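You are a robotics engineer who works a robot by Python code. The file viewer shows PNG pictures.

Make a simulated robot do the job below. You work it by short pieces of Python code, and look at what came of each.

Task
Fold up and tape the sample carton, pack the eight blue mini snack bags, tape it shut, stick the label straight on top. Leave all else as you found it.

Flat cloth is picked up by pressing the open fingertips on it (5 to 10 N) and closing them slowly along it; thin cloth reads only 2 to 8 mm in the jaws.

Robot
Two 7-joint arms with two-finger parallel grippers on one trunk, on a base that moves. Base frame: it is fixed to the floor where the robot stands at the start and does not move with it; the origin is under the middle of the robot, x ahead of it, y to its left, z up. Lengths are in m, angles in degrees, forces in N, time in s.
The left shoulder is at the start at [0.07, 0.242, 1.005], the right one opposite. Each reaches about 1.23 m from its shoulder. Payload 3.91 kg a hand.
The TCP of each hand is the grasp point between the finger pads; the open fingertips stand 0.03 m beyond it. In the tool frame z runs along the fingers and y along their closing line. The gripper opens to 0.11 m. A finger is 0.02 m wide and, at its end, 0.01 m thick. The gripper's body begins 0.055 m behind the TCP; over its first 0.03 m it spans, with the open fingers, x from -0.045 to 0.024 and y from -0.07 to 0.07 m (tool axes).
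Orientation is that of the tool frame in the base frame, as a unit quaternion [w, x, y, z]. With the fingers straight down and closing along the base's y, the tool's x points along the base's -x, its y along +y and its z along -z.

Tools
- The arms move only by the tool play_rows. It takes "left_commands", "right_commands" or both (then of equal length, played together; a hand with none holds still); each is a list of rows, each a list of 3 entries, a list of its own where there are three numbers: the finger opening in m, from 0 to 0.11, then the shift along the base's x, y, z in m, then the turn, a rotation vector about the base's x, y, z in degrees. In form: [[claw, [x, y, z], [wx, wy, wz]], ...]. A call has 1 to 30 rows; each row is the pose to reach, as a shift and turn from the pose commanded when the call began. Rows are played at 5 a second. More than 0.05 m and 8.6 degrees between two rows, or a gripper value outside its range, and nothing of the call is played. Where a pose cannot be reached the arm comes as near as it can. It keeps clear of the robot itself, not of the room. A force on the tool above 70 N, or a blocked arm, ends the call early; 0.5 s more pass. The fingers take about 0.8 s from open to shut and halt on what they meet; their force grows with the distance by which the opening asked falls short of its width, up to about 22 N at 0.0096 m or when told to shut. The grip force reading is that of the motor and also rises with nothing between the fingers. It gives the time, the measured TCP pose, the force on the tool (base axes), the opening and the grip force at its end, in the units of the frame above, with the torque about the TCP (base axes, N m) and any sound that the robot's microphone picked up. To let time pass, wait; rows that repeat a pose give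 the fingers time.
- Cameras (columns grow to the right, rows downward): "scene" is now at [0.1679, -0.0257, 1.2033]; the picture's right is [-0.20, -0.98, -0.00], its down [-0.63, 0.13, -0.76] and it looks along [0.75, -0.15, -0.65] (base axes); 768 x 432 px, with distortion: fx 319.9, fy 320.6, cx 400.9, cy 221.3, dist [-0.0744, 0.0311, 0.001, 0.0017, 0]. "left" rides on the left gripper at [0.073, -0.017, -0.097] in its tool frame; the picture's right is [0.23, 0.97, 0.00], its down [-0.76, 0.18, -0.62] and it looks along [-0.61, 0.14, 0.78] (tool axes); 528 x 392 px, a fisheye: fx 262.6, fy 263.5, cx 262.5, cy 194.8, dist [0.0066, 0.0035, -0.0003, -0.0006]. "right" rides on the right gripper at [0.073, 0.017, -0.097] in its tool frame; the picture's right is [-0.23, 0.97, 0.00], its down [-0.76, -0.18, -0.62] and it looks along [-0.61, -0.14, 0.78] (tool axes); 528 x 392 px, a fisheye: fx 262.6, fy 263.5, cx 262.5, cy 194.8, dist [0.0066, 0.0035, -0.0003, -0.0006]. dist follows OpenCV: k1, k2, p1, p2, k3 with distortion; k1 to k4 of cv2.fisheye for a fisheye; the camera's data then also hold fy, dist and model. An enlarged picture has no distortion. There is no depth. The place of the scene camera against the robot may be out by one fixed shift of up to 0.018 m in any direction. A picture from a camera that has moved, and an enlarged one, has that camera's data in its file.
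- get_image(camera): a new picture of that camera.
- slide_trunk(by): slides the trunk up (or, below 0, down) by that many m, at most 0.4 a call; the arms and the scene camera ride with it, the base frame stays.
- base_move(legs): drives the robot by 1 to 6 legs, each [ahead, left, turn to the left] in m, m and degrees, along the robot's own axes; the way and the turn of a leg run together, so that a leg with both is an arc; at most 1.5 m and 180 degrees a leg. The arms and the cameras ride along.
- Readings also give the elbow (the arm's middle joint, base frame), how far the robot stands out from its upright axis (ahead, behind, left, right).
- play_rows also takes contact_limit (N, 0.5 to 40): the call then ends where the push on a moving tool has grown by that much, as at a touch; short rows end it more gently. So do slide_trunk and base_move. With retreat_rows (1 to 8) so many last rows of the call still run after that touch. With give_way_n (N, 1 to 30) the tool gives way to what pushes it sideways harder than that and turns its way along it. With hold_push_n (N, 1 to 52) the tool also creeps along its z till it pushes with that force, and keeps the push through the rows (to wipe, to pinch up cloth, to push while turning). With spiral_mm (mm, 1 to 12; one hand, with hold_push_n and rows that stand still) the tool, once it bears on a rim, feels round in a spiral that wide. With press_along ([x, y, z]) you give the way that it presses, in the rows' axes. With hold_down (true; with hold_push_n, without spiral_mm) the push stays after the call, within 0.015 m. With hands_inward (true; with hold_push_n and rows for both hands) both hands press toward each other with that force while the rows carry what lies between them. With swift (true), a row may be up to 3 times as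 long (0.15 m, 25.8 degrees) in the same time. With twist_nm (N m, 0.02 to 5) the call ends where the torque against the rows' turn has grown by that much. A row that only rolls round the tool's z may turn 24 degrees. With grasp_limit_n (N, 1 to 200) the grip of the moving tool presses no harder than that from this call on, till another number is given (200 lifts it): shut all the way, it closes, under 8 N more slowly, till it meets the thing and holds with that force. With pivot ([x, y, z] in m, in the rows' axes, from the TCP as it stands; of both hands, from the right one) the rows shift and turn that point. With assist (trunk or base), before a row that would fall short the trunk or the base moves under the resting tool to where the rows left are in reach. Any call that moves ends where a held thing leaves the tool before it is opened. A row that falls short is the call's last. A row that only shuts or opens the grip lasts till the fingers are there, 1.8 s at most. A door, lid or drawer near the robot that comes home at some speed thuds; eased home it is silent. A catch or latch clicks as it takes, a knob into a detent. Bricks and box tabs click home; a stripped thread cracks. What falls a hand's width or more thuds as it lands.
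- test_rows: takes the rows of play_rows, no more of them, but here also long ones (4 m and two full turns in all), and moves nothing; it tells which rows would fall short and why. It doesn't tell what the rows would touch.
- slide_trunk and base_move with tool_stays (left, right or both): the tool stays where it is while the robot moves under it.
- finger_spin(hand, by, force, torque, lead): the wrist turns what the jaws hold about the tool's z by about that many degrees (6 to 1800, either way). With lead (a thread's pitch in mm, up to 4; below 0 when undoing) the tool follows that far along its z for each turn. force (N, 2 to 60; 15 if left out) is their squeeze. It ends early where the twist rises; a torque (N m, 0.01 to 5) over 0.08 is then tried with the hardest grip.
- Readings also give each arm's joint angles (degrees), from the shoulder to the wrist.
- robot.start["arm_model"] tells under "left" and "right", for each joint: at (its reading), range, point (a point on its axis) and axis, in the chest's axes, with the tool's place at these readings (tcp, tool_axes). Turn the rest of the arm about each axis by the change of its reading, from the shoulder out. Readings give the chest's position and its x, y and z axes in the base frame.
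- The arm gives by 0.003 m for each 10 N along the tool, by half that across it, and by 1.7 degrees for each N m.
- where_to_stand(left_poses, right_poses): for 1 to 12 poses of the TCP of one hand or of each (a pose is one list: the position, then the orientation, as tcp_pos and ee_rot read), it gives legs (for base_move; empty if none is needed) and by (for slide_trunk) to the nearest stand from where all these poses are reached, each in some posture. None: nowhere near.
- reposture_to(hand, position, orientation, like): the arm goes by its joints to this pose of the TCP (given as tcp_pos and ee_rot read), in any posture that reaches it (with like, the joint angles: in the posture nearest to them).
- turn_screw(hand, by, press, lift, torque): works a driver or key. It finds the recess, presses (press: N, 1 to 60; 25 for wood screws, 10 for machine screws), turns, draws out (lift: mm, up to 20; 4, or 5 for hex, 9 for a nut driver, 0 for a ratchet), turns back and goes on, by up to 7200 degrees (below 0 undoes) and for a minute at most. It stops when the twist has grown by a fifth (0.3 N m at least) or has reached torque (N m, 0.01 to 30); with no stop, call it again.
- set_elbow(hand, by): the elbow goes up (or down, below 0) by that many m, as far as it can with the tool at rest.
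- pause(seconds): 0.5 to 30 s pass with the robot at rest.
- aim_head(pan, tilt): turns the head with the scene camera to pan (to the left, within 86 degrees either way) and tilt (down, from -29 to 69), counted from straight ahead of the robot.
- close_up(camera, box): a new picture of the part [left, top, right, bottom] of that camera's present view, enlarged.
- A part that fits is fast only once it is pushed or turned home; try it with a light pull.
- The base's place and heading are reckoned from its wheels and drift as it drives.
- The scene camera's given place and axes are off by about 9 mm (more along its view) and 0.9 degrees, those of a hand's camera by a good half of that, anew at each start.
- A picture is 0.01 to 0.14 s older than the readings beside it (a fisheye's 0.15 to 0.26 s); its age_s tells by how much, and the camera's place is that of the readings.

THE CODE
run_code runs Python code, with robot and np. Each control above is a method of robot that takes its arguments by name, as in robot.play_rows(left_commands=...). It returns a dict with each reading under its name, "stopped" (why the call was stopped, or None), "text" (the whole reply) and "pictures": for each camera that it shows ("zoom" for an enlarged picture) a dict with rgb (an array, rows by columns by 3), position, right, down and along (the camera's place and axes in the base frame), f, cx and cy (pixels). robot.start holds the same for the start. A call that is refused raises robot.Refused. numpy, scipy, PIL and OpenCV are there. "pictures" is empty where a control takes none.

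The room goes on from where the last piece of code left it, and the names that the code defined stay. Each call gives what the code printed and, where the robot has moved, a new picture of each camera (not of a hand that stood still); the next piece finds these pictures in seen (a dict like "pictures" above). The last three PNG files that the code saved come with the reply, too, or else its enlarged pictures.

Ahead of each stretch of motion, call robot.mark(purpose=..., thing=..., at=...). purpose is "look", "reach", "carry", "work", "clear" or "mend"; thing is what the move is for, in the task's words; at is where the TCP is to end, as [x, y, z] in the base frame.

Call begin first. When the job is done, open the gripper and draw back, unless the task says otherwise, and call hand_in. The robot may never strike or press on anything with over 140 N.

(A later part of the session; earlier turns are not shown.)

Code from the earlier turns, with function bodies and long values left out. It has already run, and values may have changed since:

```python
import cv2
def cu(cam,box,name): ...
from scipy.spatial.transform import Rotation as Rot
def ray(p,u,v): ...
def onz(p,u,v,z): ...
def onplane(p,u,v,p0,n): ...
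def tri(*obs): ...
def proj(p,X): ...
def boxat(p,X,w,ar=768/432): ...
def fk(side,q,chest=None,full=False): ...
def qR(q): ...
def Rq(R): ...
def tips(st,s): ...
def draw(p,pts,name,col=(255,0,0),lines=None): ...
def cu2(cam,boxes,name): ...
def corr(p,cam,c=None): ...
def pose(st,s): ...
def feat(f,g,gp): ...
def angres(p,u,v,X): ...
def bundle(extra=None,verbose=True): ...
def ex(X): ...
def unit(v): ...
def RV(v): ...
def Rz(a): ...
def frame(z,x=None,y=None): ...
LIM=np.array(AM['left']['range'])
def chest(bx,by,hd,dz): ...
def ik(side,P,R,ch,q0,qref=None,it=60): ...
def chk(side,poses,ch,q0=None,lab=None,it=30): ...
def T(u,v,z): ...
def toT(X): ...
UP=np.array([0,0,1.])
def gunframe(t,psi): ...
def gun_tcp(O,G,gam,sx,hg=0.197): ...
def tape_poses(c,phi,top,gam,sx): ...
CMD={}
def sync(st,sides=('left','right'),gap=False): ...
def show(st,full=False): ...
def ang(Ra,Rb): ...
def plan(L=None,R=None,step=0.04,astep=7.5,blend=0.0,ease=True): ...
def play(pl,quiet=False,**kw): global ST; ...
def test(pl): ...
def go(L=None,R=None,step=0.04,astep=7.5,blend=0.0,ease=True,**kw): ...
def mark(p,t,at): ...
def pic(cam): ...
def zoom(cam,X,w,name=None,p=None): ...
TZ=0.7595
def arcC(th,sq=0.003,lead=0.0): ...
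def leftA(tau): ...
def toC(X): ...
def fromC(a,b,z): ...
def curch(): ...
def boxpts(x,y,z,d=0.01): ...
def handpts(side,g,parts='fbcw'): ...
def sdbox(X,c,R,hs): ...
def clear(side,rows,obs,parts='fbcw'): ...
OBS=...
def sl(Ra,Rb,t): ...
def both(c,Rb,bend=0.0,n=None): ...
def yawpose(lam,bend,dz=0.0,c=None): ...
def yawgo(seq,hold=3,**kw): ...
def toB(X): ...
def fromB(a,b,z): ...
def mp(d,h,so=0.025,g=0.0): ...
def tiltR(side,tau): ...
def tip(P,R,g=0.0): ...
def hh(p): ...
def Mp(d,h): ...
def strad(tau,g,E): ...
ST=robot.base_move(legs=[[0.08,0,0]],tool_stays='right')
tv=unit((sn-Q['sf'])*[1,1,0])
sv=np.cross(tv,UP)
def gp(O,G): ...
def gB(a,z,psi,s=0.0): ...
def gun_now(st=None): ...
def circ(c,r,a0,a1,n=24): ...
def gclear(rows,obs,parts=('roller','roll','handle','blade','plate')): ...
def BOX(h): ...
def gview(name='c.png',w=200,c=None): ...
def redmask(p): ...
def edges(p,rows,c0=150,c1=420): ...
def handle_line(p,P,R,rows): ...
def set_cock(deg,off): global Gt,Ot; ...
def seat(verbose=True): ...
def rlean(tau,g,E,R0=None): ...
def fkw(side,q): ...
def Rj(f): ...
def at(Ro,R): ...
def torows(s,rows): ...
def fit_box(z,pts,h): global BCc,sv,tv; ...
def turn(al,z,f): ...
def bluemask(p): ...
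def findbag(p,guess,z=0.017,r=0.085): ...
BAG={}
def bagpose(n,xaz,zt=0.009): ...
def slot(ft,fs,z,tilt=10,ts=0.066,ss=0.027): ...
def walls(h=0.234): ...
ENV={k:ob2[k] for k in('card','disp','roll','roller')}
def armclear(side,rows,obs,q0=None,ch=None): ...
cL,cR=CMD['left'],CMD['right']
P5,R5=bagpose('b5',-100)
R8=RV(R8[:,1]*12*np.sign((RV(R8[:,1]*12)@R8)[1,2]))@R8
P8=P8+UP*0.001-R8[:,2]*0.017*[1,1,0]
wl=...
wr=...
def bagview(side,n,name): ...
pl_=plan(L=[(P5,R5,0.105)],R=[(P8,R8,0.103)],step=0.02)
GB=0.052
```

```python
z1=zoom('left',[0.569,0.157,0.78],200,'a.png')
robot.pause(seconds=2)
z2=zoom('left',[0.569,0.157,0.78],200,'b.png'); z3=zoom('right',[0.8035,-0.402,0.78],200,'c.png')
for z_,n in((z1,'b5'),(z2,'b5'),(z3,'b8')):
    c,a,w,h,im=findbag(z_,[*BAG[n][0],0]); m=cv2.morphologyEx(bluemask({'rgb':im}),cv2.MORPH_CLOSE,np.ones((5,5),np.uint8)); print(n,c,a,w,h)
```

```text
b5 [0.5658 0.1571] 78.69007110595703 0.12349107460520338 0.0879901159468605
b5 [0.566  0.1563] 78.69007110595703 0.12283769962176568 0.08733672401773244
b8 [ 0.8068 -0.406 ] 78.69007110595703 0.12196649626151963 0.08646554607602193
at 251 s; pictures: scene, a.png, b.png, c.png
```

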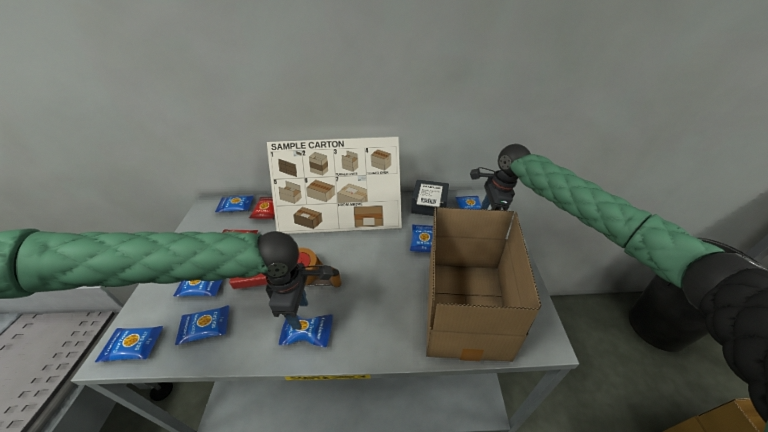

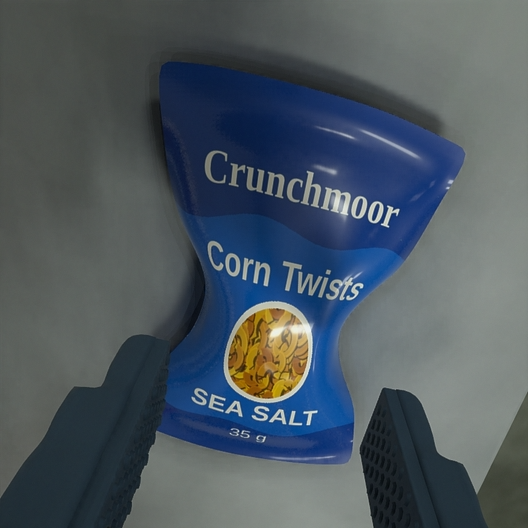

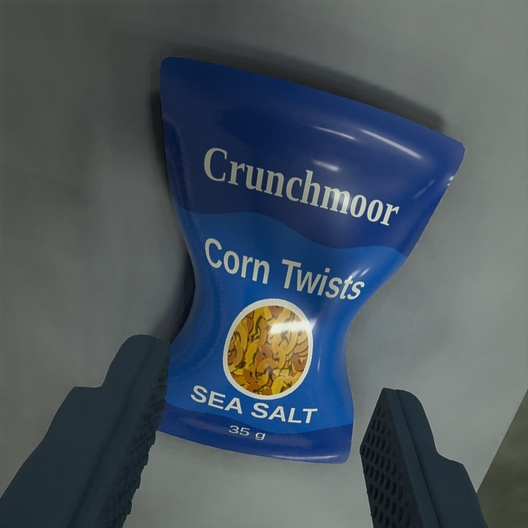

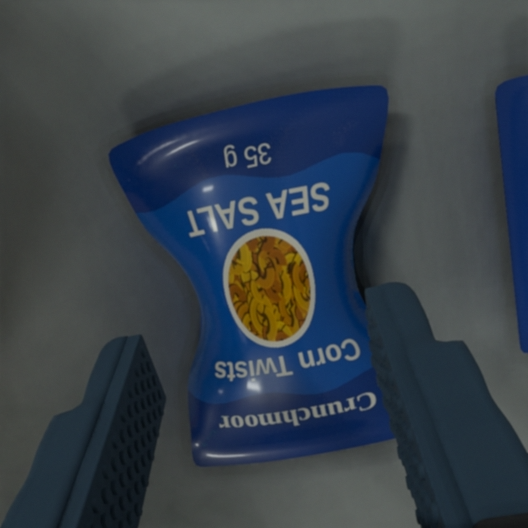

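```python
sync(ST); GB=0.035
P5[:2]=[0.566,0.1565]; P8[:2]=np.array([0.806,-0.405])-(R8[:,2]*0.017)[:2]
mark('mend','blue snack bags',P5)
go(L=[(P5+UP*0.05,R5,0.095),(P5,R5,0.09)],R=[(P8+UP*0.05,R8,0.095),(P8,R8,0.09)],step=0.018,quiet=True)
play({'left':[[P5,R5,GB]],'right':[[P8,R8,GB]]},grasp_limit_n=8)
mark('carry','blue snack bags',P5+UP*0.06)
go(L=[(P5+UP*0.06,)],R=[(P8+UP*0.06,)],step=0.025)
```

```text
L P [0.5673 0.1562 0.7999] T [0.1088 0.6573 0.7999] z [ 0.  0. -1.] x [-0.23 -0.97 -0.  ] gap 0.0357 gf 2.5 F [0.4, 0.2, 1.0] M [0.01, 0.0, -0.02] q [74, 50, -110, 118, 64, -68, 159] el [0.46 0.6  1.2 ]
R P [ 0.8058 -0.4091  0.7989] T [0.4328 0.1363 0.7989] z [ 0.03  0.2  -0.98] x [0.18 0.96 0.2 ] gap 0.0351 gf 2.6 F [-0.1, 0.3, 1.0] M [0.02, -0.02, -0.02] q [51, 40, -59, 74, 71, -79, 120] el [ 0.32 -0.58  1.05]
t 258.2 stopped None base [-0.0424, 0.0237, -6.2] chest [-0.0279, 0.02, 1.3108]
  > left joints allow a turn about the tool's z of: [340.0, -20.0]
  > right joints allow a turn about the tool's z of: [50.0, -290.0]
  > stops so far: 2, the hardest at 76 N
** call ended off its aim or stopped
L P [0.568  0.1567 0.8147] T [0.1094 0.6579 0.8147] z [ 0.  0. -1.] x [-0.23 -0.97 -0.  ] gap 0.0353 gf 2.8 F [0.0, 2.0, -1.4] M [0.01, -0.02, -0.01] q [76, 50, -110, 119, 65, -69, 159] el [0.46 0.61 1.21]
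R P [ 0.8071 -0.4072  0.813 ] T [0.4338 0.1384 0.813 ] z [ 0.03  0.2  -0.98] x [0.18 0.96 0.2 ] gap 0.0384 gf 2.2 F [-0.6, 0.0, -0.5] M [0.03, 0.0, -0.01] q [52, 41, -58, 75, 71, -80, 120] el [ 0.31 -0.59  1.05]
t 259.2 stopped stopped in row 3 (right hand): the held thing left the tool; the commanded pose is now the measured one base [-0.0424, 0.0237, -6.2] chest [-0.0263, 0.0197, 1.3083]
  > left joints allow a turn about the tool's z of: [340.0, -20.0]
  > right joints allow a turn about the tool's z of: [50.0, -290.0]
  > stops so far: 2, the hardest at 76 N
  > stopped in row 3 (right hand): the held thing left the tool; the commanded pose is now the measured one
at 260 s; pictures: scene, right, left
```

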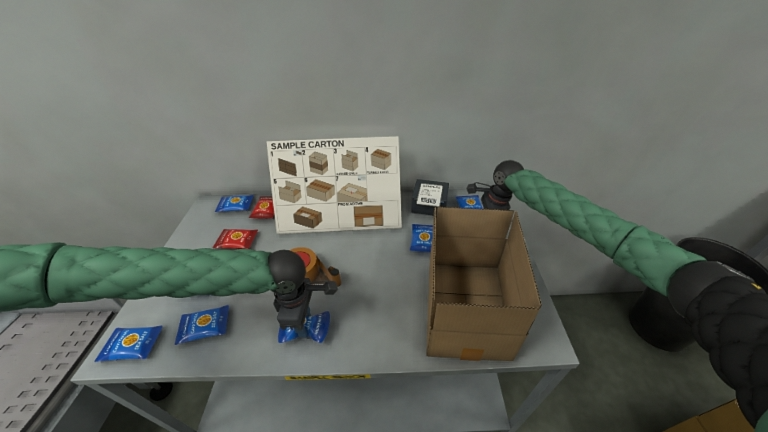

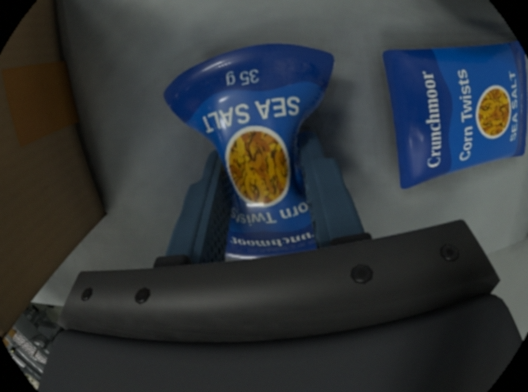

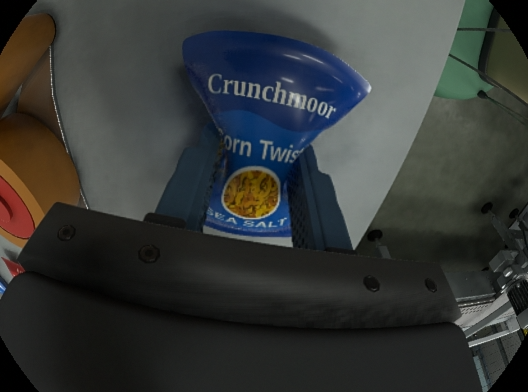

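```python
GB=0.031; CMD['left'][2]=GB; CMD['right'][2]=GB
play({s:[list(CMD[s])] for s in CMD})
go(L=[(P5+UP*0.07,R5)],R=[(P8+UP*0.07,R8)],step=0.015)
```

```text
L P [0.5681 0.1563 0.8126] T [0.1096 0.6575 0.8126] z [ 0.  0. -1.] x [-0.23 -0.97 -0.  ] gap 0.0328 gf 2.9 F [-0.4, 0.6, 1.0] M [0.01, 0.01, 0.05] q [76, 50, -110, 119, 65, -69, 159] el [0.46 0.61 1.21]
R P [ 0.8056 -0.4079  0.8152] T [0.4324 0.1374 0.8152] z [ 0.03  0.2  -0.98] x [0.18 0.96 0.2 ] gap 0.0319 gf 2.1 F [0.9, 0.2, -1.0] M [-0.03, 0.04, 0.0] q [52, 41, -58, 75, 72, -81, 120] el [ 0.31 -0.59  1.05]
t 261.2 stopped None base [-0.0424, 0.0237, -6.2] chest [-0.0271, 0.0199, 1.3076]
  > left joints allow a turn about the tool's z of: [340.0, -20.0]
  > right joints allow a turn about the tool's z of: [50.0, -290.0]
  > stops so far: 2, the hardest at 76 N
L P [0.5653 0.1571 0.8673] T [0.1067 0.6579 0.8673] z [ 0.  0. -1.] x [-0.23 -0.97 -0.  ] gap 0.0328 gf 2.3 F [0.7, -0.5, -1.0] M [-0.02, 0.0, 0.02] q [79, 52, -107, 123, 69, -72, 159] el [0.45 0.62 1.23]
R P [ 0.8045 -0.4093  0.87  ] T [0.4316 0.1359 0.87  ] z [ 0.03  0.2  -0.98] x [0.18 0.96 0.21] gap 0.0323 gf 2.0 F [-0.9, -0.1, 0.0] M [0.04, 0.0, 0.03] q [54, 42, -58, 79, 73, -84, 122] el [ 0.31 -0.6   1.08]
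t 263.0 stopped None base [-0.0424, 0.0237, -6.2] chest [-0.0275, 0.0207, 1.3096]
  > left joints allow a turn about the tool's z of: [340.0, -10.0]
  > right joints allow a turn about the tool's z of: [50.0, -290.0]
  > stops so far: 2, the hardest at 76 N
at 263 s; pictures: scene, right, left
```

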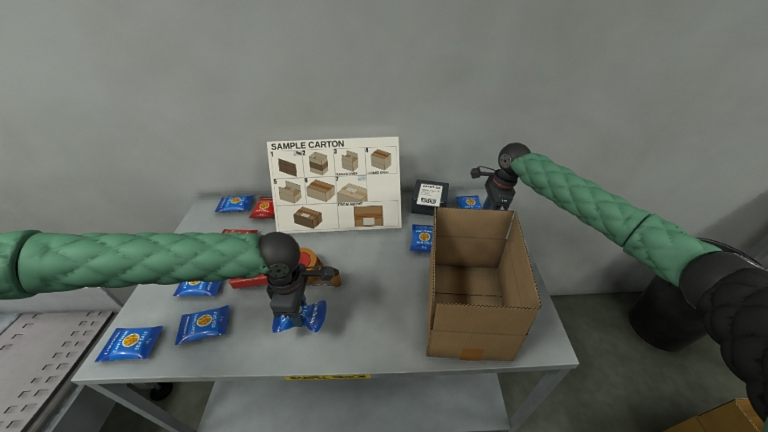

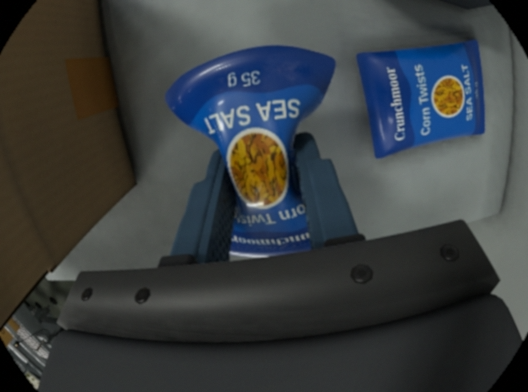

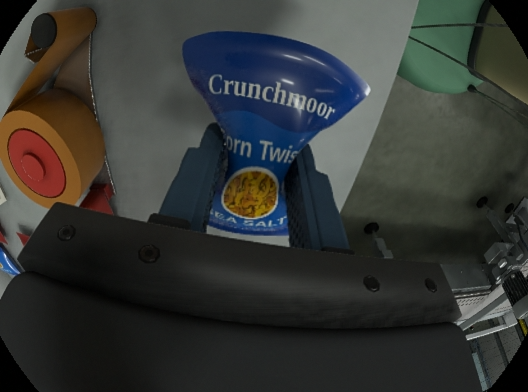

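```python
ZC=0.295
def slot(ft,fs,z,tilt=15,ts=0.066,ss=0.036):
    zz=-UP*np.cos(np.radians(tilt))+fs*sv*np.sin(np.radians(tilt))
    return fromB(ft*ts,fs*ss,z),frame(zz,x=-ft*tv)
def into(side,ft,fs,z):
    P,R=slot(ft,fs,z); Rv=frame(-UP,x=-ft*tv)
    return [(fromB(ft*0.06,fs*0.005,ZC),Rv),(fromB(ft*0.064,fs*0.015,max(0.19,z+0.06)),sl(Rv,R,0.5)),(P,R)]
def bagclear(rows,obs):
    pts=boxpts((-.062,.062),(-.044,.044),(-0.002,0.04)); out={}
    for n,(c,R,hs) in obs.items():
        d=[sdbox(P+pts@Rr.T,np.array(c),R,np.array(hs)).min() for P,Rr,g in rows]; out[n]=round(float(min(d)),3)
    print('bag',out)
sync(ST); cL,cR=CMD['left'],CMD['right']
ins=into('right',-1,-1,0.062); Rv=ins[0][1]; RvL=frame(-UP,x=tv)
wr=[(np.r_[cR[0][:2],TZ+ZC],sl(cR[1],Rv,0.45))]+ins
wl=[(fromB(-0.03,0.36,0.2),sl(cL[1],RvL,0.4)),(fromB(-0.06,0.27,0.27),sl(cL[1],RvL,0.8)),(fromB(-0.06,0.24,ZC),RvL),(None,)]
pl_=plan(L=wl,R=wr,step=[0.04,0.04,0.035,0.03],blend=1.0); test(pl_)
clear('right',pl_['right'],walls()); bagclear(pl_['right'],walls()); armclear('right',pl_['right'],walls()); hh(pl_)
```

```text
20 rows; every row is in reach
right {'wl': (0.0337, 16), 'wr': (0.0086, 19), 'wn': (0.1044, 15), 'wf': (0.029, 19)}
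bag {'wl': 0.062, 'wr': 0.009, 'wn': 0.139, 'wf': 0.012}
right forearm {'wl': 0.041, 'wr': -0.001, 'wn': 0.111, 'wf': 0.03} q end [ 67.  48. -95. 105.  64. -88.  72.] elbow [ 0.32 -0.64  1.16] margin [97. 65. 52. 29. 82. 19. 54.]
hand-hand 0.106 16
at 263 s; pictures: scene
```

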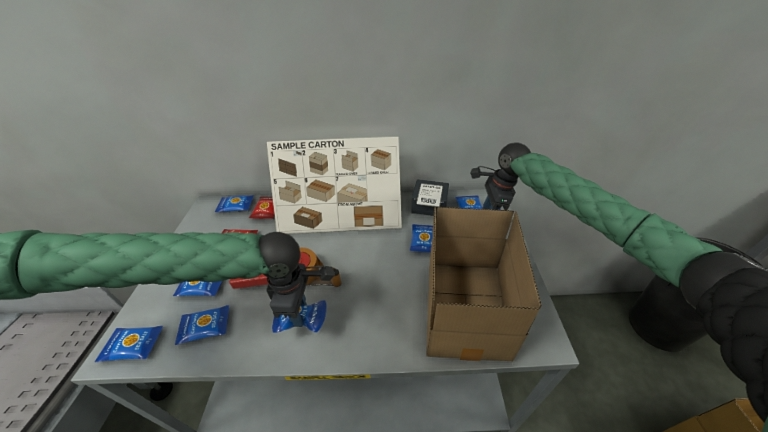

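```python
ins=into('right',-1,-1,0.072); wr=[(np.r_[cR[0][:2],TZ+ZC],sl(cR[1],Rv,0.45))]+ins
pl_=plan(L=wl,R=wr,step=[0.04,0.04,0.035,0.03],blend=1.0)
mark('carry','blue snack bags',ins[-1][0])
play(pl_)
zb=zoom('scene',fromB(0,0,0.15),220,'c.png')
```

```text
L P [ 0.6819 -0.0504  1.054 ] T [0.2543 0.4712 1.054 ] z [-0.  0. -1.] x [-0.96  0.29  0.  ] gap 0.0327 gf 2.2 F [0.2, 0.5, -0.2] M [-0.02, 0.03, 0.01] q [92, 30, -100, 105, 90, -81, 65] el [0.57 0.43 1.33]
R P [ 0.6112 -0.3138  0.8362] T [0.2257 0.2    0.8362] z [-0.07 -0.24 -0.97] x [-0.96  0.29 -0.01] gap 0.0322 gf 2.9 F [0.1, -0.3, 0.6] M [0.02, 0.03, -0.01] q [54, 48, -76, 107, 57, -98, 68] el [ 0.28 -0.63  1.09]
t 268.1 stopped None base [-0.0424, 0.0237, -6.2] chest [-0.0312, 0.0211, 1.311]
  > left joints allow a turn about the tool's z of: [230.0, -100.0]
  > right joints allow a turn about the tool's z of: [120.0, -250.0]
  > the right forearm leant on something, up to 49 N
  > hardest press of base, trunk or arm so far: 49 N
  > stops so far: 2, the hardest at 76 N
at 268 s; hardest press of base, trunk or arm so far: 49 N; pictures: scene, right, left, c.png
```

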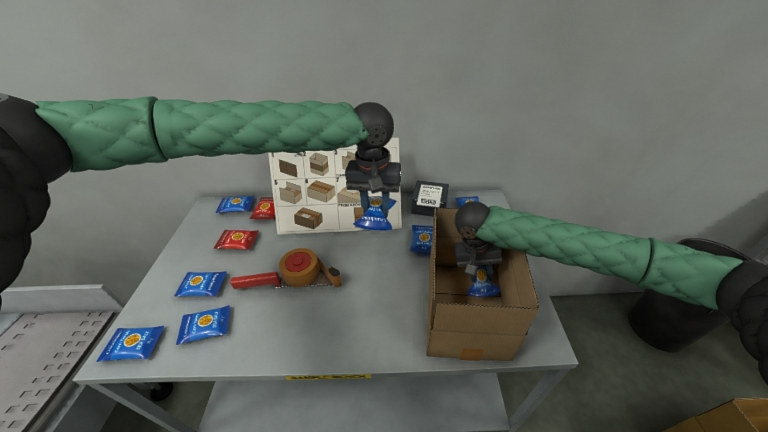

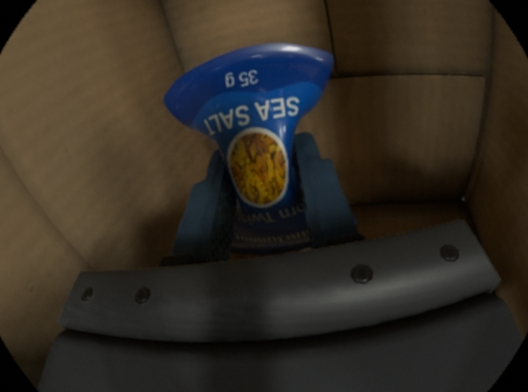

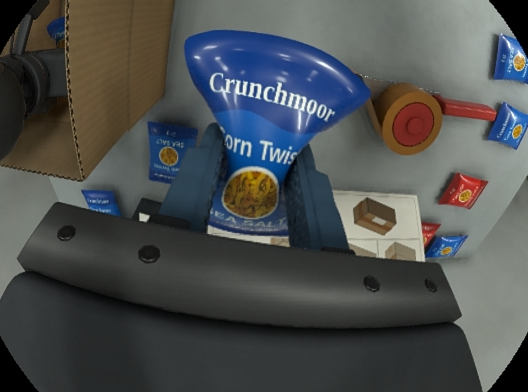

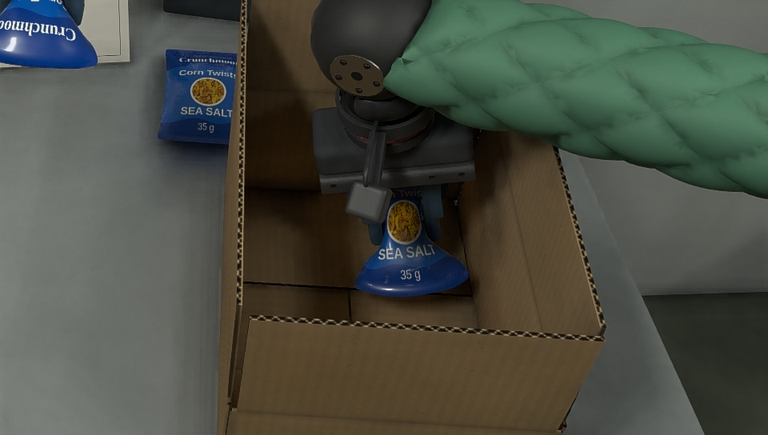

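```python
sync(ST,('right',)); c=CMD['right']; P1=c[0]+UP*0.012
mark('clear','blue snack bags',fromB(-0.06,-0.005,ZC))
play({'right':[[P1,c[1],GB],[P1,c[1],0.062]]},quiet=True); print([l for l in ST['text'].split('\n') if 'leant' in l or 'heard' in l])
go(R=[(fromB(-0.064,-0.015,0.17),sl(c[1],Rv,0.4),0.062),(fromB(-0.06,-0.01,ZC-0.02),Rv,0.08)],step=0.03,blend=0.5)
zb=zoom('scene',fromB(0,0,0.15),220,'c.png')
def ik(side,P,R,ch,q0,qref=None,it=60,gain=0.15):
    c,Rc=ch; Pl=Rc.T@(np.array(P)-c); Rl=Rc.T@R; q=np.array(q0,float)
    mid=LIM.mean(1); half=(LIM[:,1]-LIM[:,0])/2
    for i in range(it):
        p,T_,pts,ax=fk(side,q,full=True)
        e=np.r_[Pl-p,0.3*Rot.from_matrix(Rl@T_.T).as_rotvec()]
        J=np.vstack([np.cross(ax,p-pts).T,0.3*ax.T]); Ji=J.T@np.linalg.inv(J@J.T+1e-4*np.eye(6))
        x=(q-mid)/half; g=-(np.sign(x)*np.abs(x)**5)*gain
        dq=Ji@e+(np.eye(7)-np.linalg.pinv(J)@J)@g*(1 if i<it-8 else 0)
        dq*=min(1,0.25/max(np.abs(dq).max(),1e-9)); q=np.clip(q+np.degrees(dq),LIM[:,0],LIM[:,1])
    p,T_,pts,ax=fk(side,q,full=True)
    return q,np.linalg.norm(Pl-p),np.degrees(np.linalg.norm(Rot.from_matrix(Rl@T_.T).as_rotvec())),c+Rc@pts[3]
def armclear(side,rows,obs,q0=None,ch=None,gain=0.0):
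    ch=ch or curch(); q=np.array(ST[side+'_joint angles'] if q0 is None else q0); out={n:9 for n in obs}; qs=[]; em=0
    for P,R,g in rows:
        q,ep,er,el=ik(side,P,R,ch,q,it=10,gain=gain); w=P-R[:,2]*0.19; f=np.linspace(0,1,40); pts=w+(el-w)*f[:,None]; qs.append(q); em=max(em,ep)
        for n,(c,Rr,hs) in obs.items(): out[n]=min(out[n],round(float((sdbox(pts,np.array(c),Rr,np.array(hs))-(0.047+0.018*f)).min()),3))
    print(side,'forearm',out,'q end',np.round(q),'elbow',np.round(el,2),'margin',np.round(np.minimum(np.array(qs)-LIM[:,0],LIM[:,1]-np.array(qs)).min(0)),'err %.3f'%em); return q
for g_ in(0,0.03): armclear('right',pl_['right'],walls(),q0=[54,42,-58,79,73,-84,122],gain=g_); armclear('left',pl_['left'],{},q0=[79,52,-107,123,69,-72,159],gain=g_)
```

```text
['the right forearm leant on something, up to 49 N']
L P [ 0.6832 -0.0525  1.0559] T [0.2559 0.4693 1.0559] z [-0.  0. -1.] x [-0.96  0.29  0.  ] gap 0.0327 gf 2.1 F [0.2, 0.2, -1.3] M [0.01, -0.01, 0.02] q [93, 30, -100, 106, 90, -81, 66] el [0.57 0.43 1.33]
R P [ 0.6072 -0.29    1.0311] T [0.218  0.2228 1.0311] z [-0.01 -0.   -1.  ] x [-0.96  0.28  0.01] gap 0.0796 gf 0.1 F [0.5, -0.5, -0.3] M [0.0, -0.01, -0.02] q [61, 52, -64, 118, 76, -100, 71] el [ 0.28 -0.67  1.15]
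t 272.4 stopped None base [-0.0424, 0.0237, -6.2] chest [-0.028, 0.0187, 1.3094]
  > right joints allow a turn about the tool's z of: [100.0, -240.0]
  > hardest press of base, trunk or arm so far: 49 N
  > stops so far: 2, the hardest at 76 N
right forearm {'wl': 0.041, 'wr': -0.012, 'wn': 0.09, 'wf': 0.03} q end [ 54.  47. -77. 106.  58. -97.  68.] elbow [ 0.29 -0.63  1.09] margin [105.  65.  70.  28.  86.  14.  54.] err 0.000
left forearm {} q end [  93.   29. -101.  104.   90.  -81.   65.] elbow [0.57 0.43 1.33] margin [77. 52. 40. 24. 74. 34. 18.] err 0.000
right forearm {'wl': 0.041, 'wr': -0.007, 'wn': 0.097, 'wf': 0.03} q end [ 59.  48. -82. 106.  60. -95.  70.] elbow [ 0.3  -0.64  1.11] margin [104.  65.  65.  28.  85.  16.  53.] err 0.000
left forearm {} q end [ 91.  29. -98. 104.  89. -82.  65.] elbow [0.57 0.43 1.31] margin [79. 52. 40. 24. 75. 33. 18.] err 0.000
at 273 s; hardest press of base, trunk or arm so far: 49 N; pictures: scene, right, c.png
```

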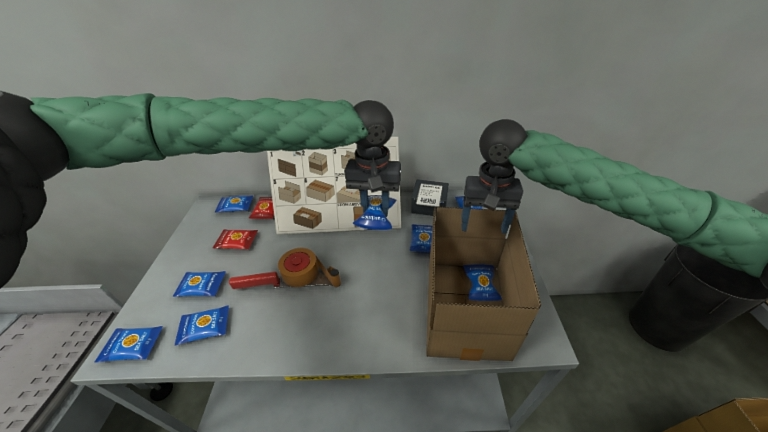

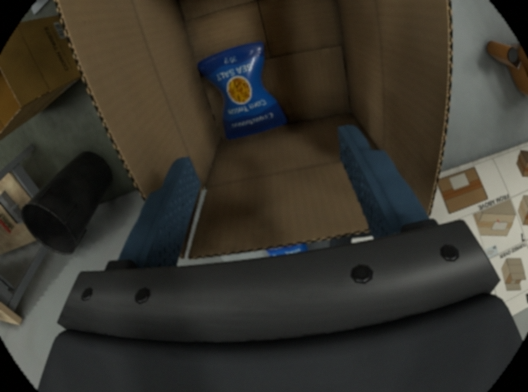

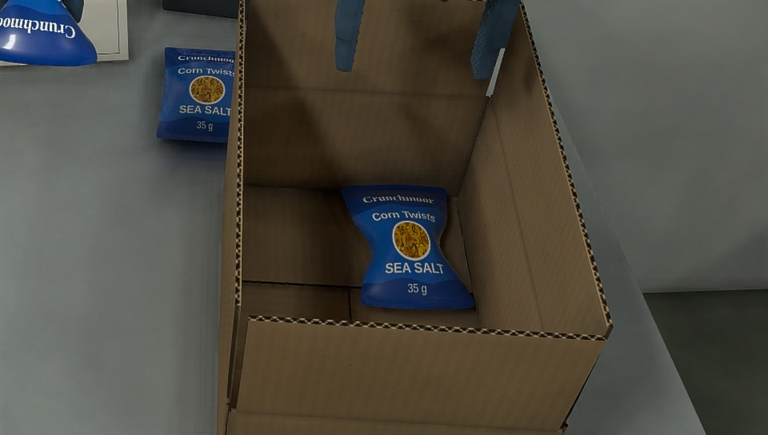

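```python
sync(ST); cL,cR=CMD['left'],CMD['right']
Rw=frame(-UP,x=Rz(173.4)@[1,0,0]); Pw=T(0.36,0.03,TZ+0.29)
ins=into('left',-1,1,0.075)
wl=[(None,)]+ins; wr=[(fromB(-0.08,-0.10,ZC+0.01),),(Pw,Rw,0.105),(None,),(None,)]
pl_=plan(L=wl,R=wr,step=[0.04,0.04,0.035,0.03],blend=1.0); test(pl_)
clear('left',pl_['left'],walls()); bagclear(pl_['left'],walls()); armclear('left',pl_['left'],walls()); clear('right',pl_['right'],walls()); hh(pl_)
```

```text
17 rows; every row is in reach
left {'wl': (0.0086, 16), 'wr': (0.0334, 13), 'wn': (0.1048, 12), 'wf': (0.029, 16)}
bag {'wl': 0.009, 'wr': 0.064, 'wn': 0.139, 'wf': 0.012}
left forearm {'wl': 0.019, 'wr': 0.041, 'wn': 0.127, 'wf': 0.031} q end [  82.    0. -113.   82.   81.  -81.   75.] elbow [0.59 0.16 1.22] margin [77. 23. 34. 40. 73. 33. 96.] err 0.000
right {'wl': (0.0785, 0), 'wr': (0.0236, 0), 'wn': (0.1595, 0), 'wf': (0.0336, 6)}
hand-hand 0.095 14
at 273 s; hardest press of base, trunk or arm so far: 49 N; pictures: scene
```

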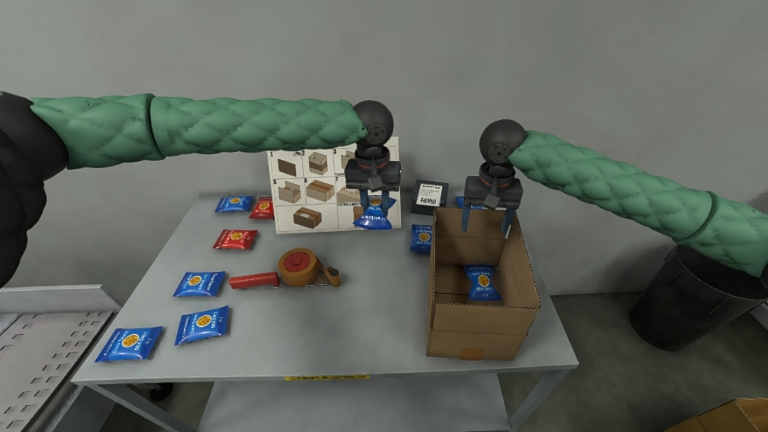

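```python
mark('carry','blue snack bags',ins[-1][0])
play(pl_,quiet=True)
def notes(): print([l for l in ST['text'].split('\n') if 'leant' in l or 'heard' in l or 'stopped' in l],'gaps',ST['left_finger_gap'],ST['right_finger_gap'],ST['left_gripper_force'],ST['right_gripper_force'],'t',ST['t'])
notes()
def release(side,g=0.06):
    c=CMD[side]; play({side:[[c[0],c[1],g]]},quiet=True); notes()
def outof(side):
    c=CMD[side]; b=toB(c[0]); ft=np.sign(b[0]); fs=np.sign(b[1]); Rv=frame(-UP,x=-ft*tv)
    return [(fromB(ft*0.064,fs*0.015,max(0.17,b[2]+0.06)),sl(c[1],Rv,0.4),0.06),(fromB(ft*0.06,fs*0.005,ZC),Rv,0.07)]
mark('clear','blue snack bags',ins[0][0]); release('left')
P3,R3=bagpose('b3',90); w=outof('left'); Rv=w[-1][1]
wl=w+[(fromB(-0.03,0.22,ZC),sl(Rv,R3,0.3),0.09),(P3+UP*0.11-sv*0.06,sl(Rv,R3,0.9),0.11),(P3+UP*0.055,R3,0.11)]
pl_=plan(L=wl,step=[0.03,0.035,0.045,0.045,0.035],blend=1.0); test(pl_); clear('left',pl_['left'],dict(walls(),**ENV)); armclear('left',pl_['left'],walls())
zb=zoom('scene',fromB(0,0,0.15),220,'c.png')
```

```text
[] gaps 0.0327 0.1045 2.6 0.0 t 277.4
[] gaps 0.0596 0.1045 0.0 0.0 t 278.2
26 rows; every row is in reach
left {'wl': (0.0106, 0), 'wr': (0.0305, 2), 'wn': (0.1045, 2), 'wf': (0.0293, 0), 'card': (0.2567, 0), 'disp': (0.2361, 0), 'roll': (0.1084, 19), 'roller': (0.1458, 17), 'handle': (0.0645, 24)}
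left forearm {'wl': 0.031, 'wr': 0.046, 'wn': 0.134, 'wf': 0.037} q end [  85.   72. -114.  111.   77.  -63.  -37.] elbow [0.31 0.73 1.28] margin [78. 24. 33. 24. 74. 33. 96.] err 0.000
at 279 s; hardest press of base, trunk or arm so far: 49 N; pictures: scene, right, left, c.png
```

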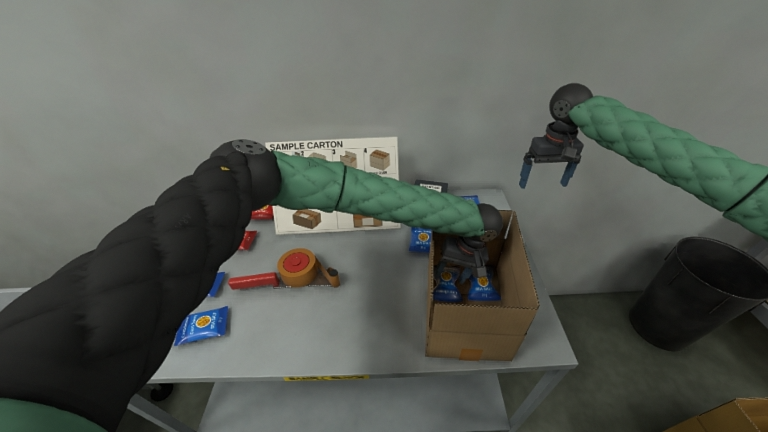

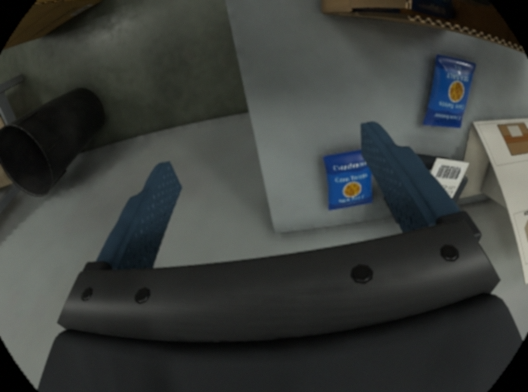

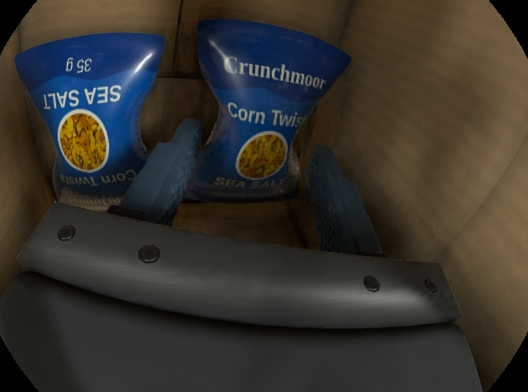

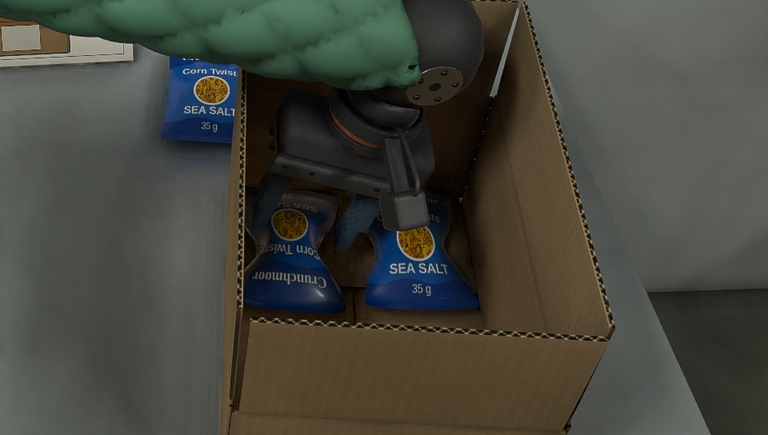

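```python
wl=wl+[(P3,R3,0.105)]
pl_=plan(L=wl,step=[0.03,0.035,0.045,0.045,0.035,0.02],blend=1.0)
mark('reach','blue snack bags',P3); play(pl_,quiet=True); notes(); print(pose(ST,'left')[0]-P3)
bagview('left','b3','a.png')
def grip(side):
    c=CMD[side]; play({side:[[c[0],c[1],GB]]},quiet=True); notes()
grip('left')
sync(ST,('left',)); cL=CMD['left']
ins=into('left',1,-1,0.082); Rv=ins[0][1]
wl=[(cL[0]+UP*0.07,),(fromB(0.04,0.42,0.23),sl(cL[1],Rv,0.35)),(fromB(0.06,0.19,ZC),sl(cL[1],Rv,0.85))]+ins
pl_=plan(L=wl,step=[0.025,0.045,0.045,0.04,0.035,0.03],blend=1.0); test(pl_)
clear('left',pl_['left'],dict(walls(),**ENV)); bagclear(pl_['left'],dict(walls(),**ENV)); armclear('left',pl_['left'],walls())
```

```text
[] gaps 0.105 0.1045 0.0 0.1 t 285.9
[-0.0015  0.001  -0.0019]
[] gaps 0.0338 0.1045 3.3 0.0 t 292.2
30 rows; every row is in reach
left {'wl': (0.0326, 20), 'wr': (0.0086, 29), 'wn': (0.029, 29), 'wf': (0.1047, 26), 'card': (0.2997, 0), 'disp': (0.3139, 29), 'roll': (0.1033, 6), 'roller': (0.14, 8), 'handle': (0.0692, 0)}
bag {'wl': 0.021, 'wr': 0.009, 'wn': 0.012, 'wf': 0.132, 'card': 0.294, 'disp': 0.344, 'roll': 0.074, 'roller': 0.111, 'handle': 0.052}
left forearm {'wl': 0.007, 'wr': 0.069, 'wn': 0.033, 'wf': 0.161} q end [  77.    8. -109.  102.   73.  -58.  -92.] elbow [0.59 0.24 1.18] margin [74. 31. 31. 24. 74. 37. 80.] err 0.000
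at 293 s; hardest press of base, trunk or arm so far: 49 N; pictures: scene, left, a.png
```

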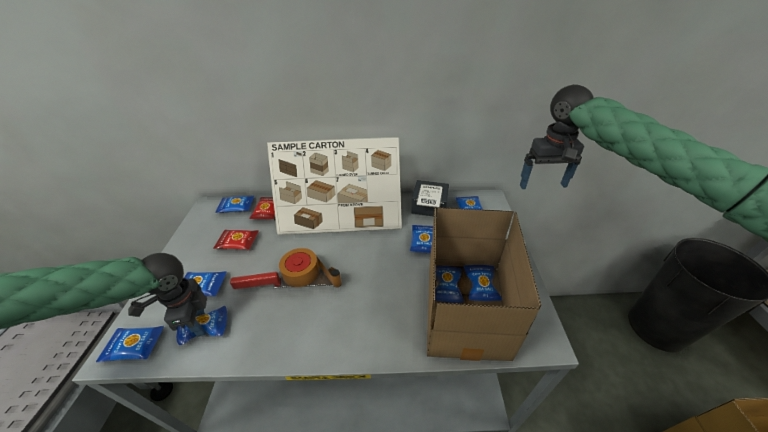

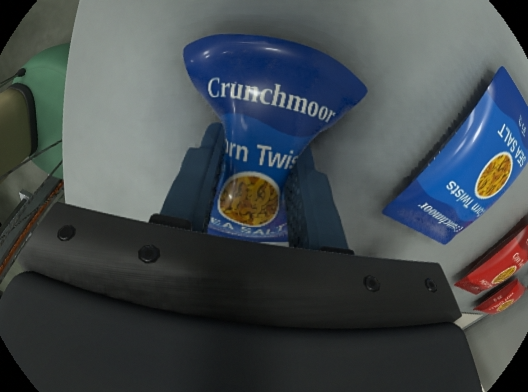

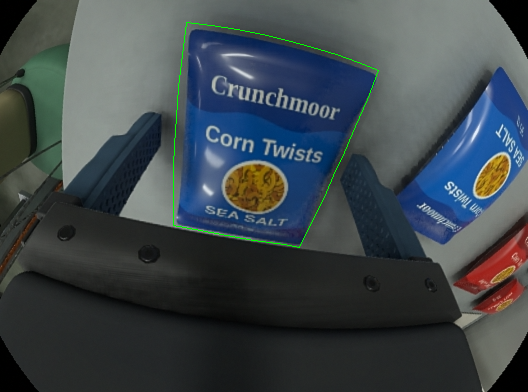

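```python
import inspect
for z in (0.082,0.092,0.1):
    ins=into('left',1,-1,z)
    wl2=wl[:3]+ins
    pl_=plan(L=wl2,blend=1.0)
    print(z,len(pl_['left']))
    armclear('left',pl_['left'],walls())
    bagclear(pl_['left'],walls())
p=pic('scene')
from PIL import Image
Image.fromarray(p['rgb']).save('s.png')
```

```text
0.082 28
left forearm {'wl': 0.007, 'wr': 0.069, 'wn': 0.033, 'wf': 0.161} q end [  77.    8. -109.  102.   73.  -58.  -92.] elbow [0.59 0.24 1.18] margin [74. 31. 31. 24. 74. 37. 80.] err 0.000
bag {'wl': 0.021, 'wr': 0.009, 'wn': 0.012, 'wf': 0.133}
0.092 28
left forearm {'wl': 0.016, 'wr': 0.072, 'wn': 0.038, 'wf': 0.163} q end [  78.    8. -108.  102.   74.  -59.  -92.] elbow [0.59 0.24 1.18] margin [74. 31. 31. 24. 74. 37. 80.] err 0.000
bag {'wl': 0.021, 'wr': 0.009, 'wn': 0.012, 'wf': 0.132}
0.1 28
left forearm {'wl': 0.023, 'wr': 0.075, 'wn': 0.042, 'wf': 0.165} q end [  78.    8. -108.  103.   74.  -59.  -92.] elbow [0.59 0.24 1.19] margin [74. 31. 31. 24. 74. 37. 80.] err 0.000
bag {'wl': 0.021, 'wr': 0.009, 'wn': 0.012, 'wf': 0.132}
at 294 s; hardest press of base, trunk or arm so far: 49 N; pictures: s.png
```

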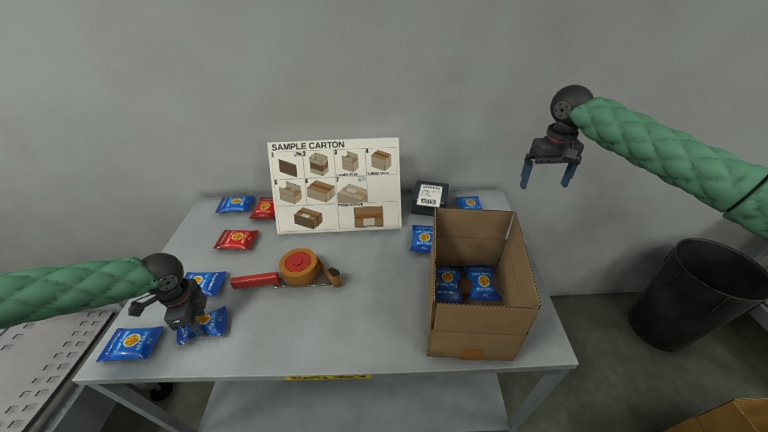

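```python
ins=into('left',1,-1,0.092)
pl_=plan(L=wl[:3]+ins,blend=1.0)
clear('left',pl_['left'],walls())
mark('carry','blue mini snack bag',ins[-1][0])
play(pl_); notes()
```

```text
left {'wl': (0.031, 19), 'wr': (0.0086, 27), 'wn': (0.029, 27), 'wf': (0.1048, 25)}
L P [ 0.4834 -0.2756  0.8527] T [0.0935 0.2177 0.8527] z [-0.07 -0.25 -0.97] x [ 0.96 -0.29  0.  ] gap 0.0319 gf 2.6 F [-0.2, 1.2, -0.9] M [-0.06, -0.01, 0.0] q [78, 9, -108, 104, 73, -59, -91] el [0.58 0.24 1.19]
R P [ 0.7167 -0.5024  1.0479] T [0.3594 0.0302 1.0479] z [-0.  0. -1.] x [-0.99  0.11  0.  ] gap 0.1045 gf 0.0 F [0.0, 0.3, -0.1] M [-0.02, 0.02, 0.0] q [65, 57, -62, 96, 77, -97, 34] el [ 0.25 -0.69  1.19]
t 300.7 stopped None base [-0.0424, 0.0237, -6.2] chest [-0.0267, 0.016, 1.3073]
  > left joints allow a turn about the tool's z of: [80.0, -300.0]
  > hardest press of base, trunk or arm so far: 49 N
  > stops so far: 2, the hardest at 76 N
[] gaps 0.0319 0.1045 2.6 0.0 t 300.7
at 301 s; hardest press of base, trunk or arm so far: 49 N; pictures: scene, left
```

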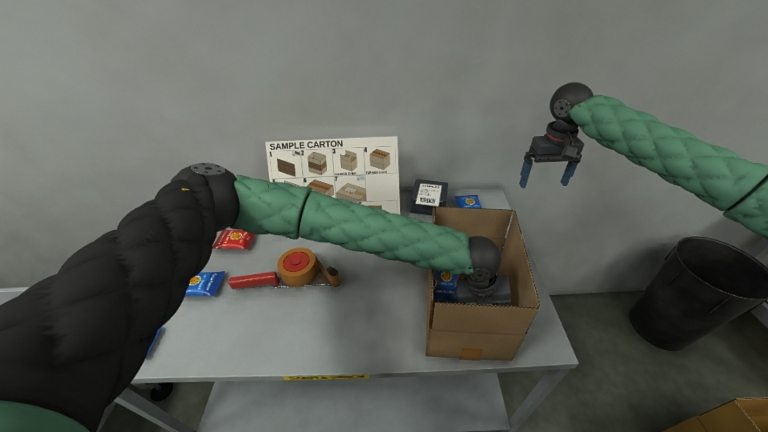

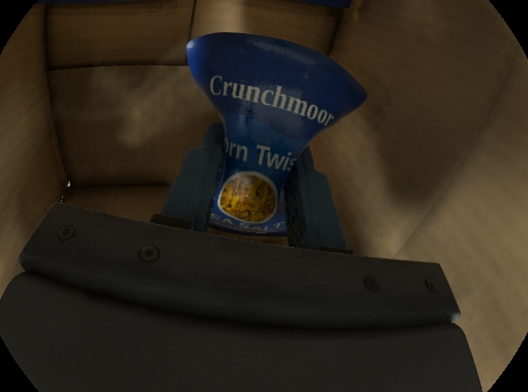

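```python
mark('clear','blue mini snack bag',CMD['left'][0])
release('left')
Pb,Rb=bagpose('b6',-16)
print(toB(Pb),Rb)
o=outof('left')
wl=o+[(np.array([*(Pb[:2]+tv[:2]*0.03),TZ+ZC]),Rb,0.105),(Pb+UP*0.13,Rb,0.105)]
pl_=plan(L=wl,blend=1.0)
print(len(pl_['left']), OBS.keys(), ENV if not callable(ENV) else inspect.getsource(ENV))
clear('left',pl_['left'],walls()); armclear('left',pl_['left'],walls())
full=plan(L=wl+[(Pb,Rb,0.105)],blend=1.0)
clear('left',full['left'],{**walls(),**OBS}); armclear('left',full['left'],{**walls(),**OBS})
```

```text
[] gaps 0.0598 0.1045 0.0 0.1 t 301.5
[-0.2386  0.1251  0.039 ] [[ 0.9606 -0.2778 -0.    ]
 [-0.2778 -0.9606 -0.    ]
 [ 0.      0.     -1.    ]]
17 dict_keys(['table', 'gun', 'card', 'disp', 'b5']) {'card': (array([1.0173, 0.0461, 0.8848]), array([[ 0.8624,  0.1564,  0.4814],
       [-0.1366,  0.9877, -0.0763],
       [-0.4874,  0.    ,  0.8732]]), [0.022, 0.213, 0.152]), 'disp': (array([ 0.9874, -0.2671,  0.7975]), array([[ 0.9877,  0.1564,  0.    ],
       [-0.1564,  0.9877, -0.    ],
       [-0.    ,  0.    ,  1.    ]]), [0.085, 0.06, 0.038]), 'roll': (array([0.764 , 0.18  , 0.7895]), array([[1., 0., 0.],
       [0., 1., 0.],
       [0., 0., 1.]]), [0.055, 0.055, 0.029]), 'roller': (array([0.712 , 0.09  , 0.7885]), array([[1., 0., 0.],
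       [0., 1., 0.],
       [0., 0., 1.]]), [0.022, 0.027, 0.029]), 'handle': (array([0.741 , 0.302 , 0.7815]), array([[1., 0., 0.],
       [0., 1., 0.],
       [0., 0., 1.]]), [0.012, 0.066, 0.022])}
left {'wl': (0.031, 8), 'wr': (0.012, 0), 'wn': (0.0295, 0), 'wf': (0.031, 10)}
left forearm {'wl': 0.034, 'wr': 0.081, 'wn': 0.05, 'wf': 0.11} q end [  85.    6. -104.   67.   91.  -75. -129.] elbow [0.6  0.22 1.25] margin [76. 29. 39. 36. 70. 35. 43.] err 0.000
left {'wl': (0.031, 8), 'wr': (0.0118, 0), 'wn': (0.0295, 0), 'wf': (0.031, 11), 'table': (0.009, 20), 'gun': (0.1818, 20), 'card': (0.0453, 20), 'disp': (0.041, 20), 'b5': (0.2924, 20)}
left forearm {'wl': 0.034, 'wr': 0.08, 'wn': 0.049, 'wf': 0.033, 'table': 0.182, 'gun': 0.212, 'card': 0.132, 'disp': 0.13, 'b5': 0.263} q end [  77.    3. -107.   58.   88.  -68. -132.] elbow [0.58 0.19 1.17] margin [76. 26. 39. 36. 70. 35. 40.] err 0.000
at 302 s; hardest press of base, trunk or arm so far: 49 N; pictures: scene, left
```

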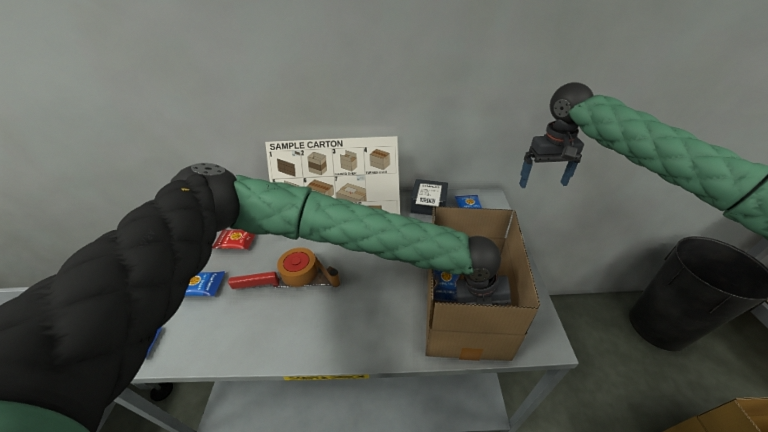

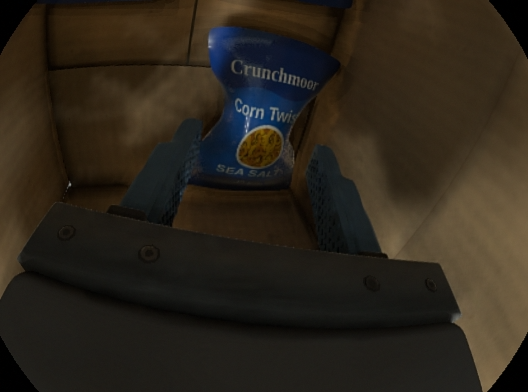

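```python
mark('reach','blue mini snack bag',Pb)
play(pl_); notes()
bagview('left','b6','v.png')
```

```text
L P [ 0.8212 -0.2101  0.9294] T [0.4169 0.3352 0.9294] z [-0. -0. -1.] x [ 0.96 -0.28  0.  ] gap 0.1047 gf 0.1 F [-0.9, 0.3, -0.8] M [0.04, 0.04, 0.02] q [86, 8, -104, 69, 91, -74, -128] el [0.6  0.23 1.26]
R P [ 0.7167 -0.5025  1.0479] T [0.3594 0.0301 1.0479] z [-0.  0. -1.] x [-0.99  0.11  0.  ] gap 0.1045 gf 0.0 F [-0.9, 0.1, 0.2] M [0.02, 0.0, 0.0] q [65, 58, -62, 96, 77, -97, 34] el [ 0.25 -0.7   1.19]
t 306.0 stopped None base [-0.0424, 0.0237, -6.2] chest [-0.0252, 0.0155, 1.3065]
  > left joints allow a turn about the tool's z of: [40.0, -300.0]
  > hardest press of base, trunk or arm so far: 49 N
  > stops so far: 2, the hardest at 76 N
[] gaps 0.1047 0.1045 0.1 0.0 t 306.0
at 306 s; hardest press of base, trunk or arm so far: 49 N; pictures: scene, left, v.png
```

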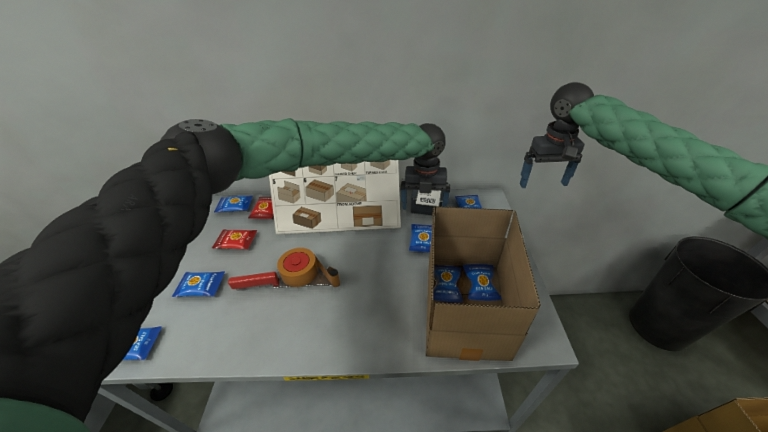

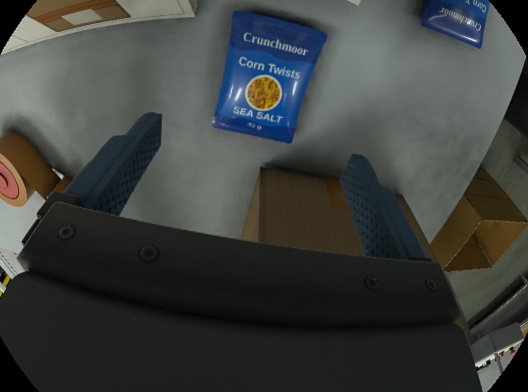

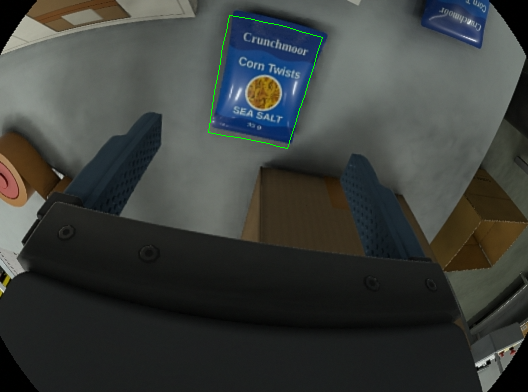

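```python
p=pic('left'); c,a,w,h,im=findbag(p,BAG['b6'][0]); print(c,a,w,h)
if np.linalg.norm(c-BAG['b6'][0])<0.015 and abs(a+16)<6: BAG['b6']=(c,a)
Pb,Rb=bagpose('b6',-16)
pl_=plan(L=[(Pb+UP*0.05,Rb,0.105),(Pb,Rb,0.105)],step=[0.04,0.025])
play(pl_,quiet=True); grip('left'); show(ST)
```

```text
[ 0.8248 -0.2156] -16.808685302734375 0.11987616909928021 0.08573499194581279
[] gaps 0.0383 0.1045 3.2 0.1 t 313.1
L P [ 0.8257 -0.2142  0.7998] T [0.422  0.3319 0.7998] z [-0.  0. -1.] x [ 0.96 -0.28 -0.  ] gap 0.0383 gf 3.2 F [-0.4, -0.1, 1.7] M [-0.03, 0.01, -0.05] q [77, 3, -106, 59, 87, -68, -132] el [0.58 0.19 1.18]
R P [ 0.7167 -0.5025  1.0479] T [0.3594 0.0301 1.0479] z [-0.  0. -1.] x [-0.99  0.11  0.  ] gap 0.1045 gf 0.1 F [0.1, -0.6, 0.4] M [0.0, -0.01, -0.01] q [65, 58, -62, 96, 77, -97, 34] el [ 0.25 -0.7   1.19]
t 313.1 stopped None base [-0.0424, 0.0237, -6.2] chest [-0.0278, 0.0151, 1.3096]
  > left joints allow a turn about the tool's z of: [30.0, -300.0]
  > hardest press of base, trunk or arm so far: 49 N
  > stops so far: 2, the hardest at 76 N
at 313 s; hardest press of base, trunk or arm so far: 49 N; pictures: scene, left
```

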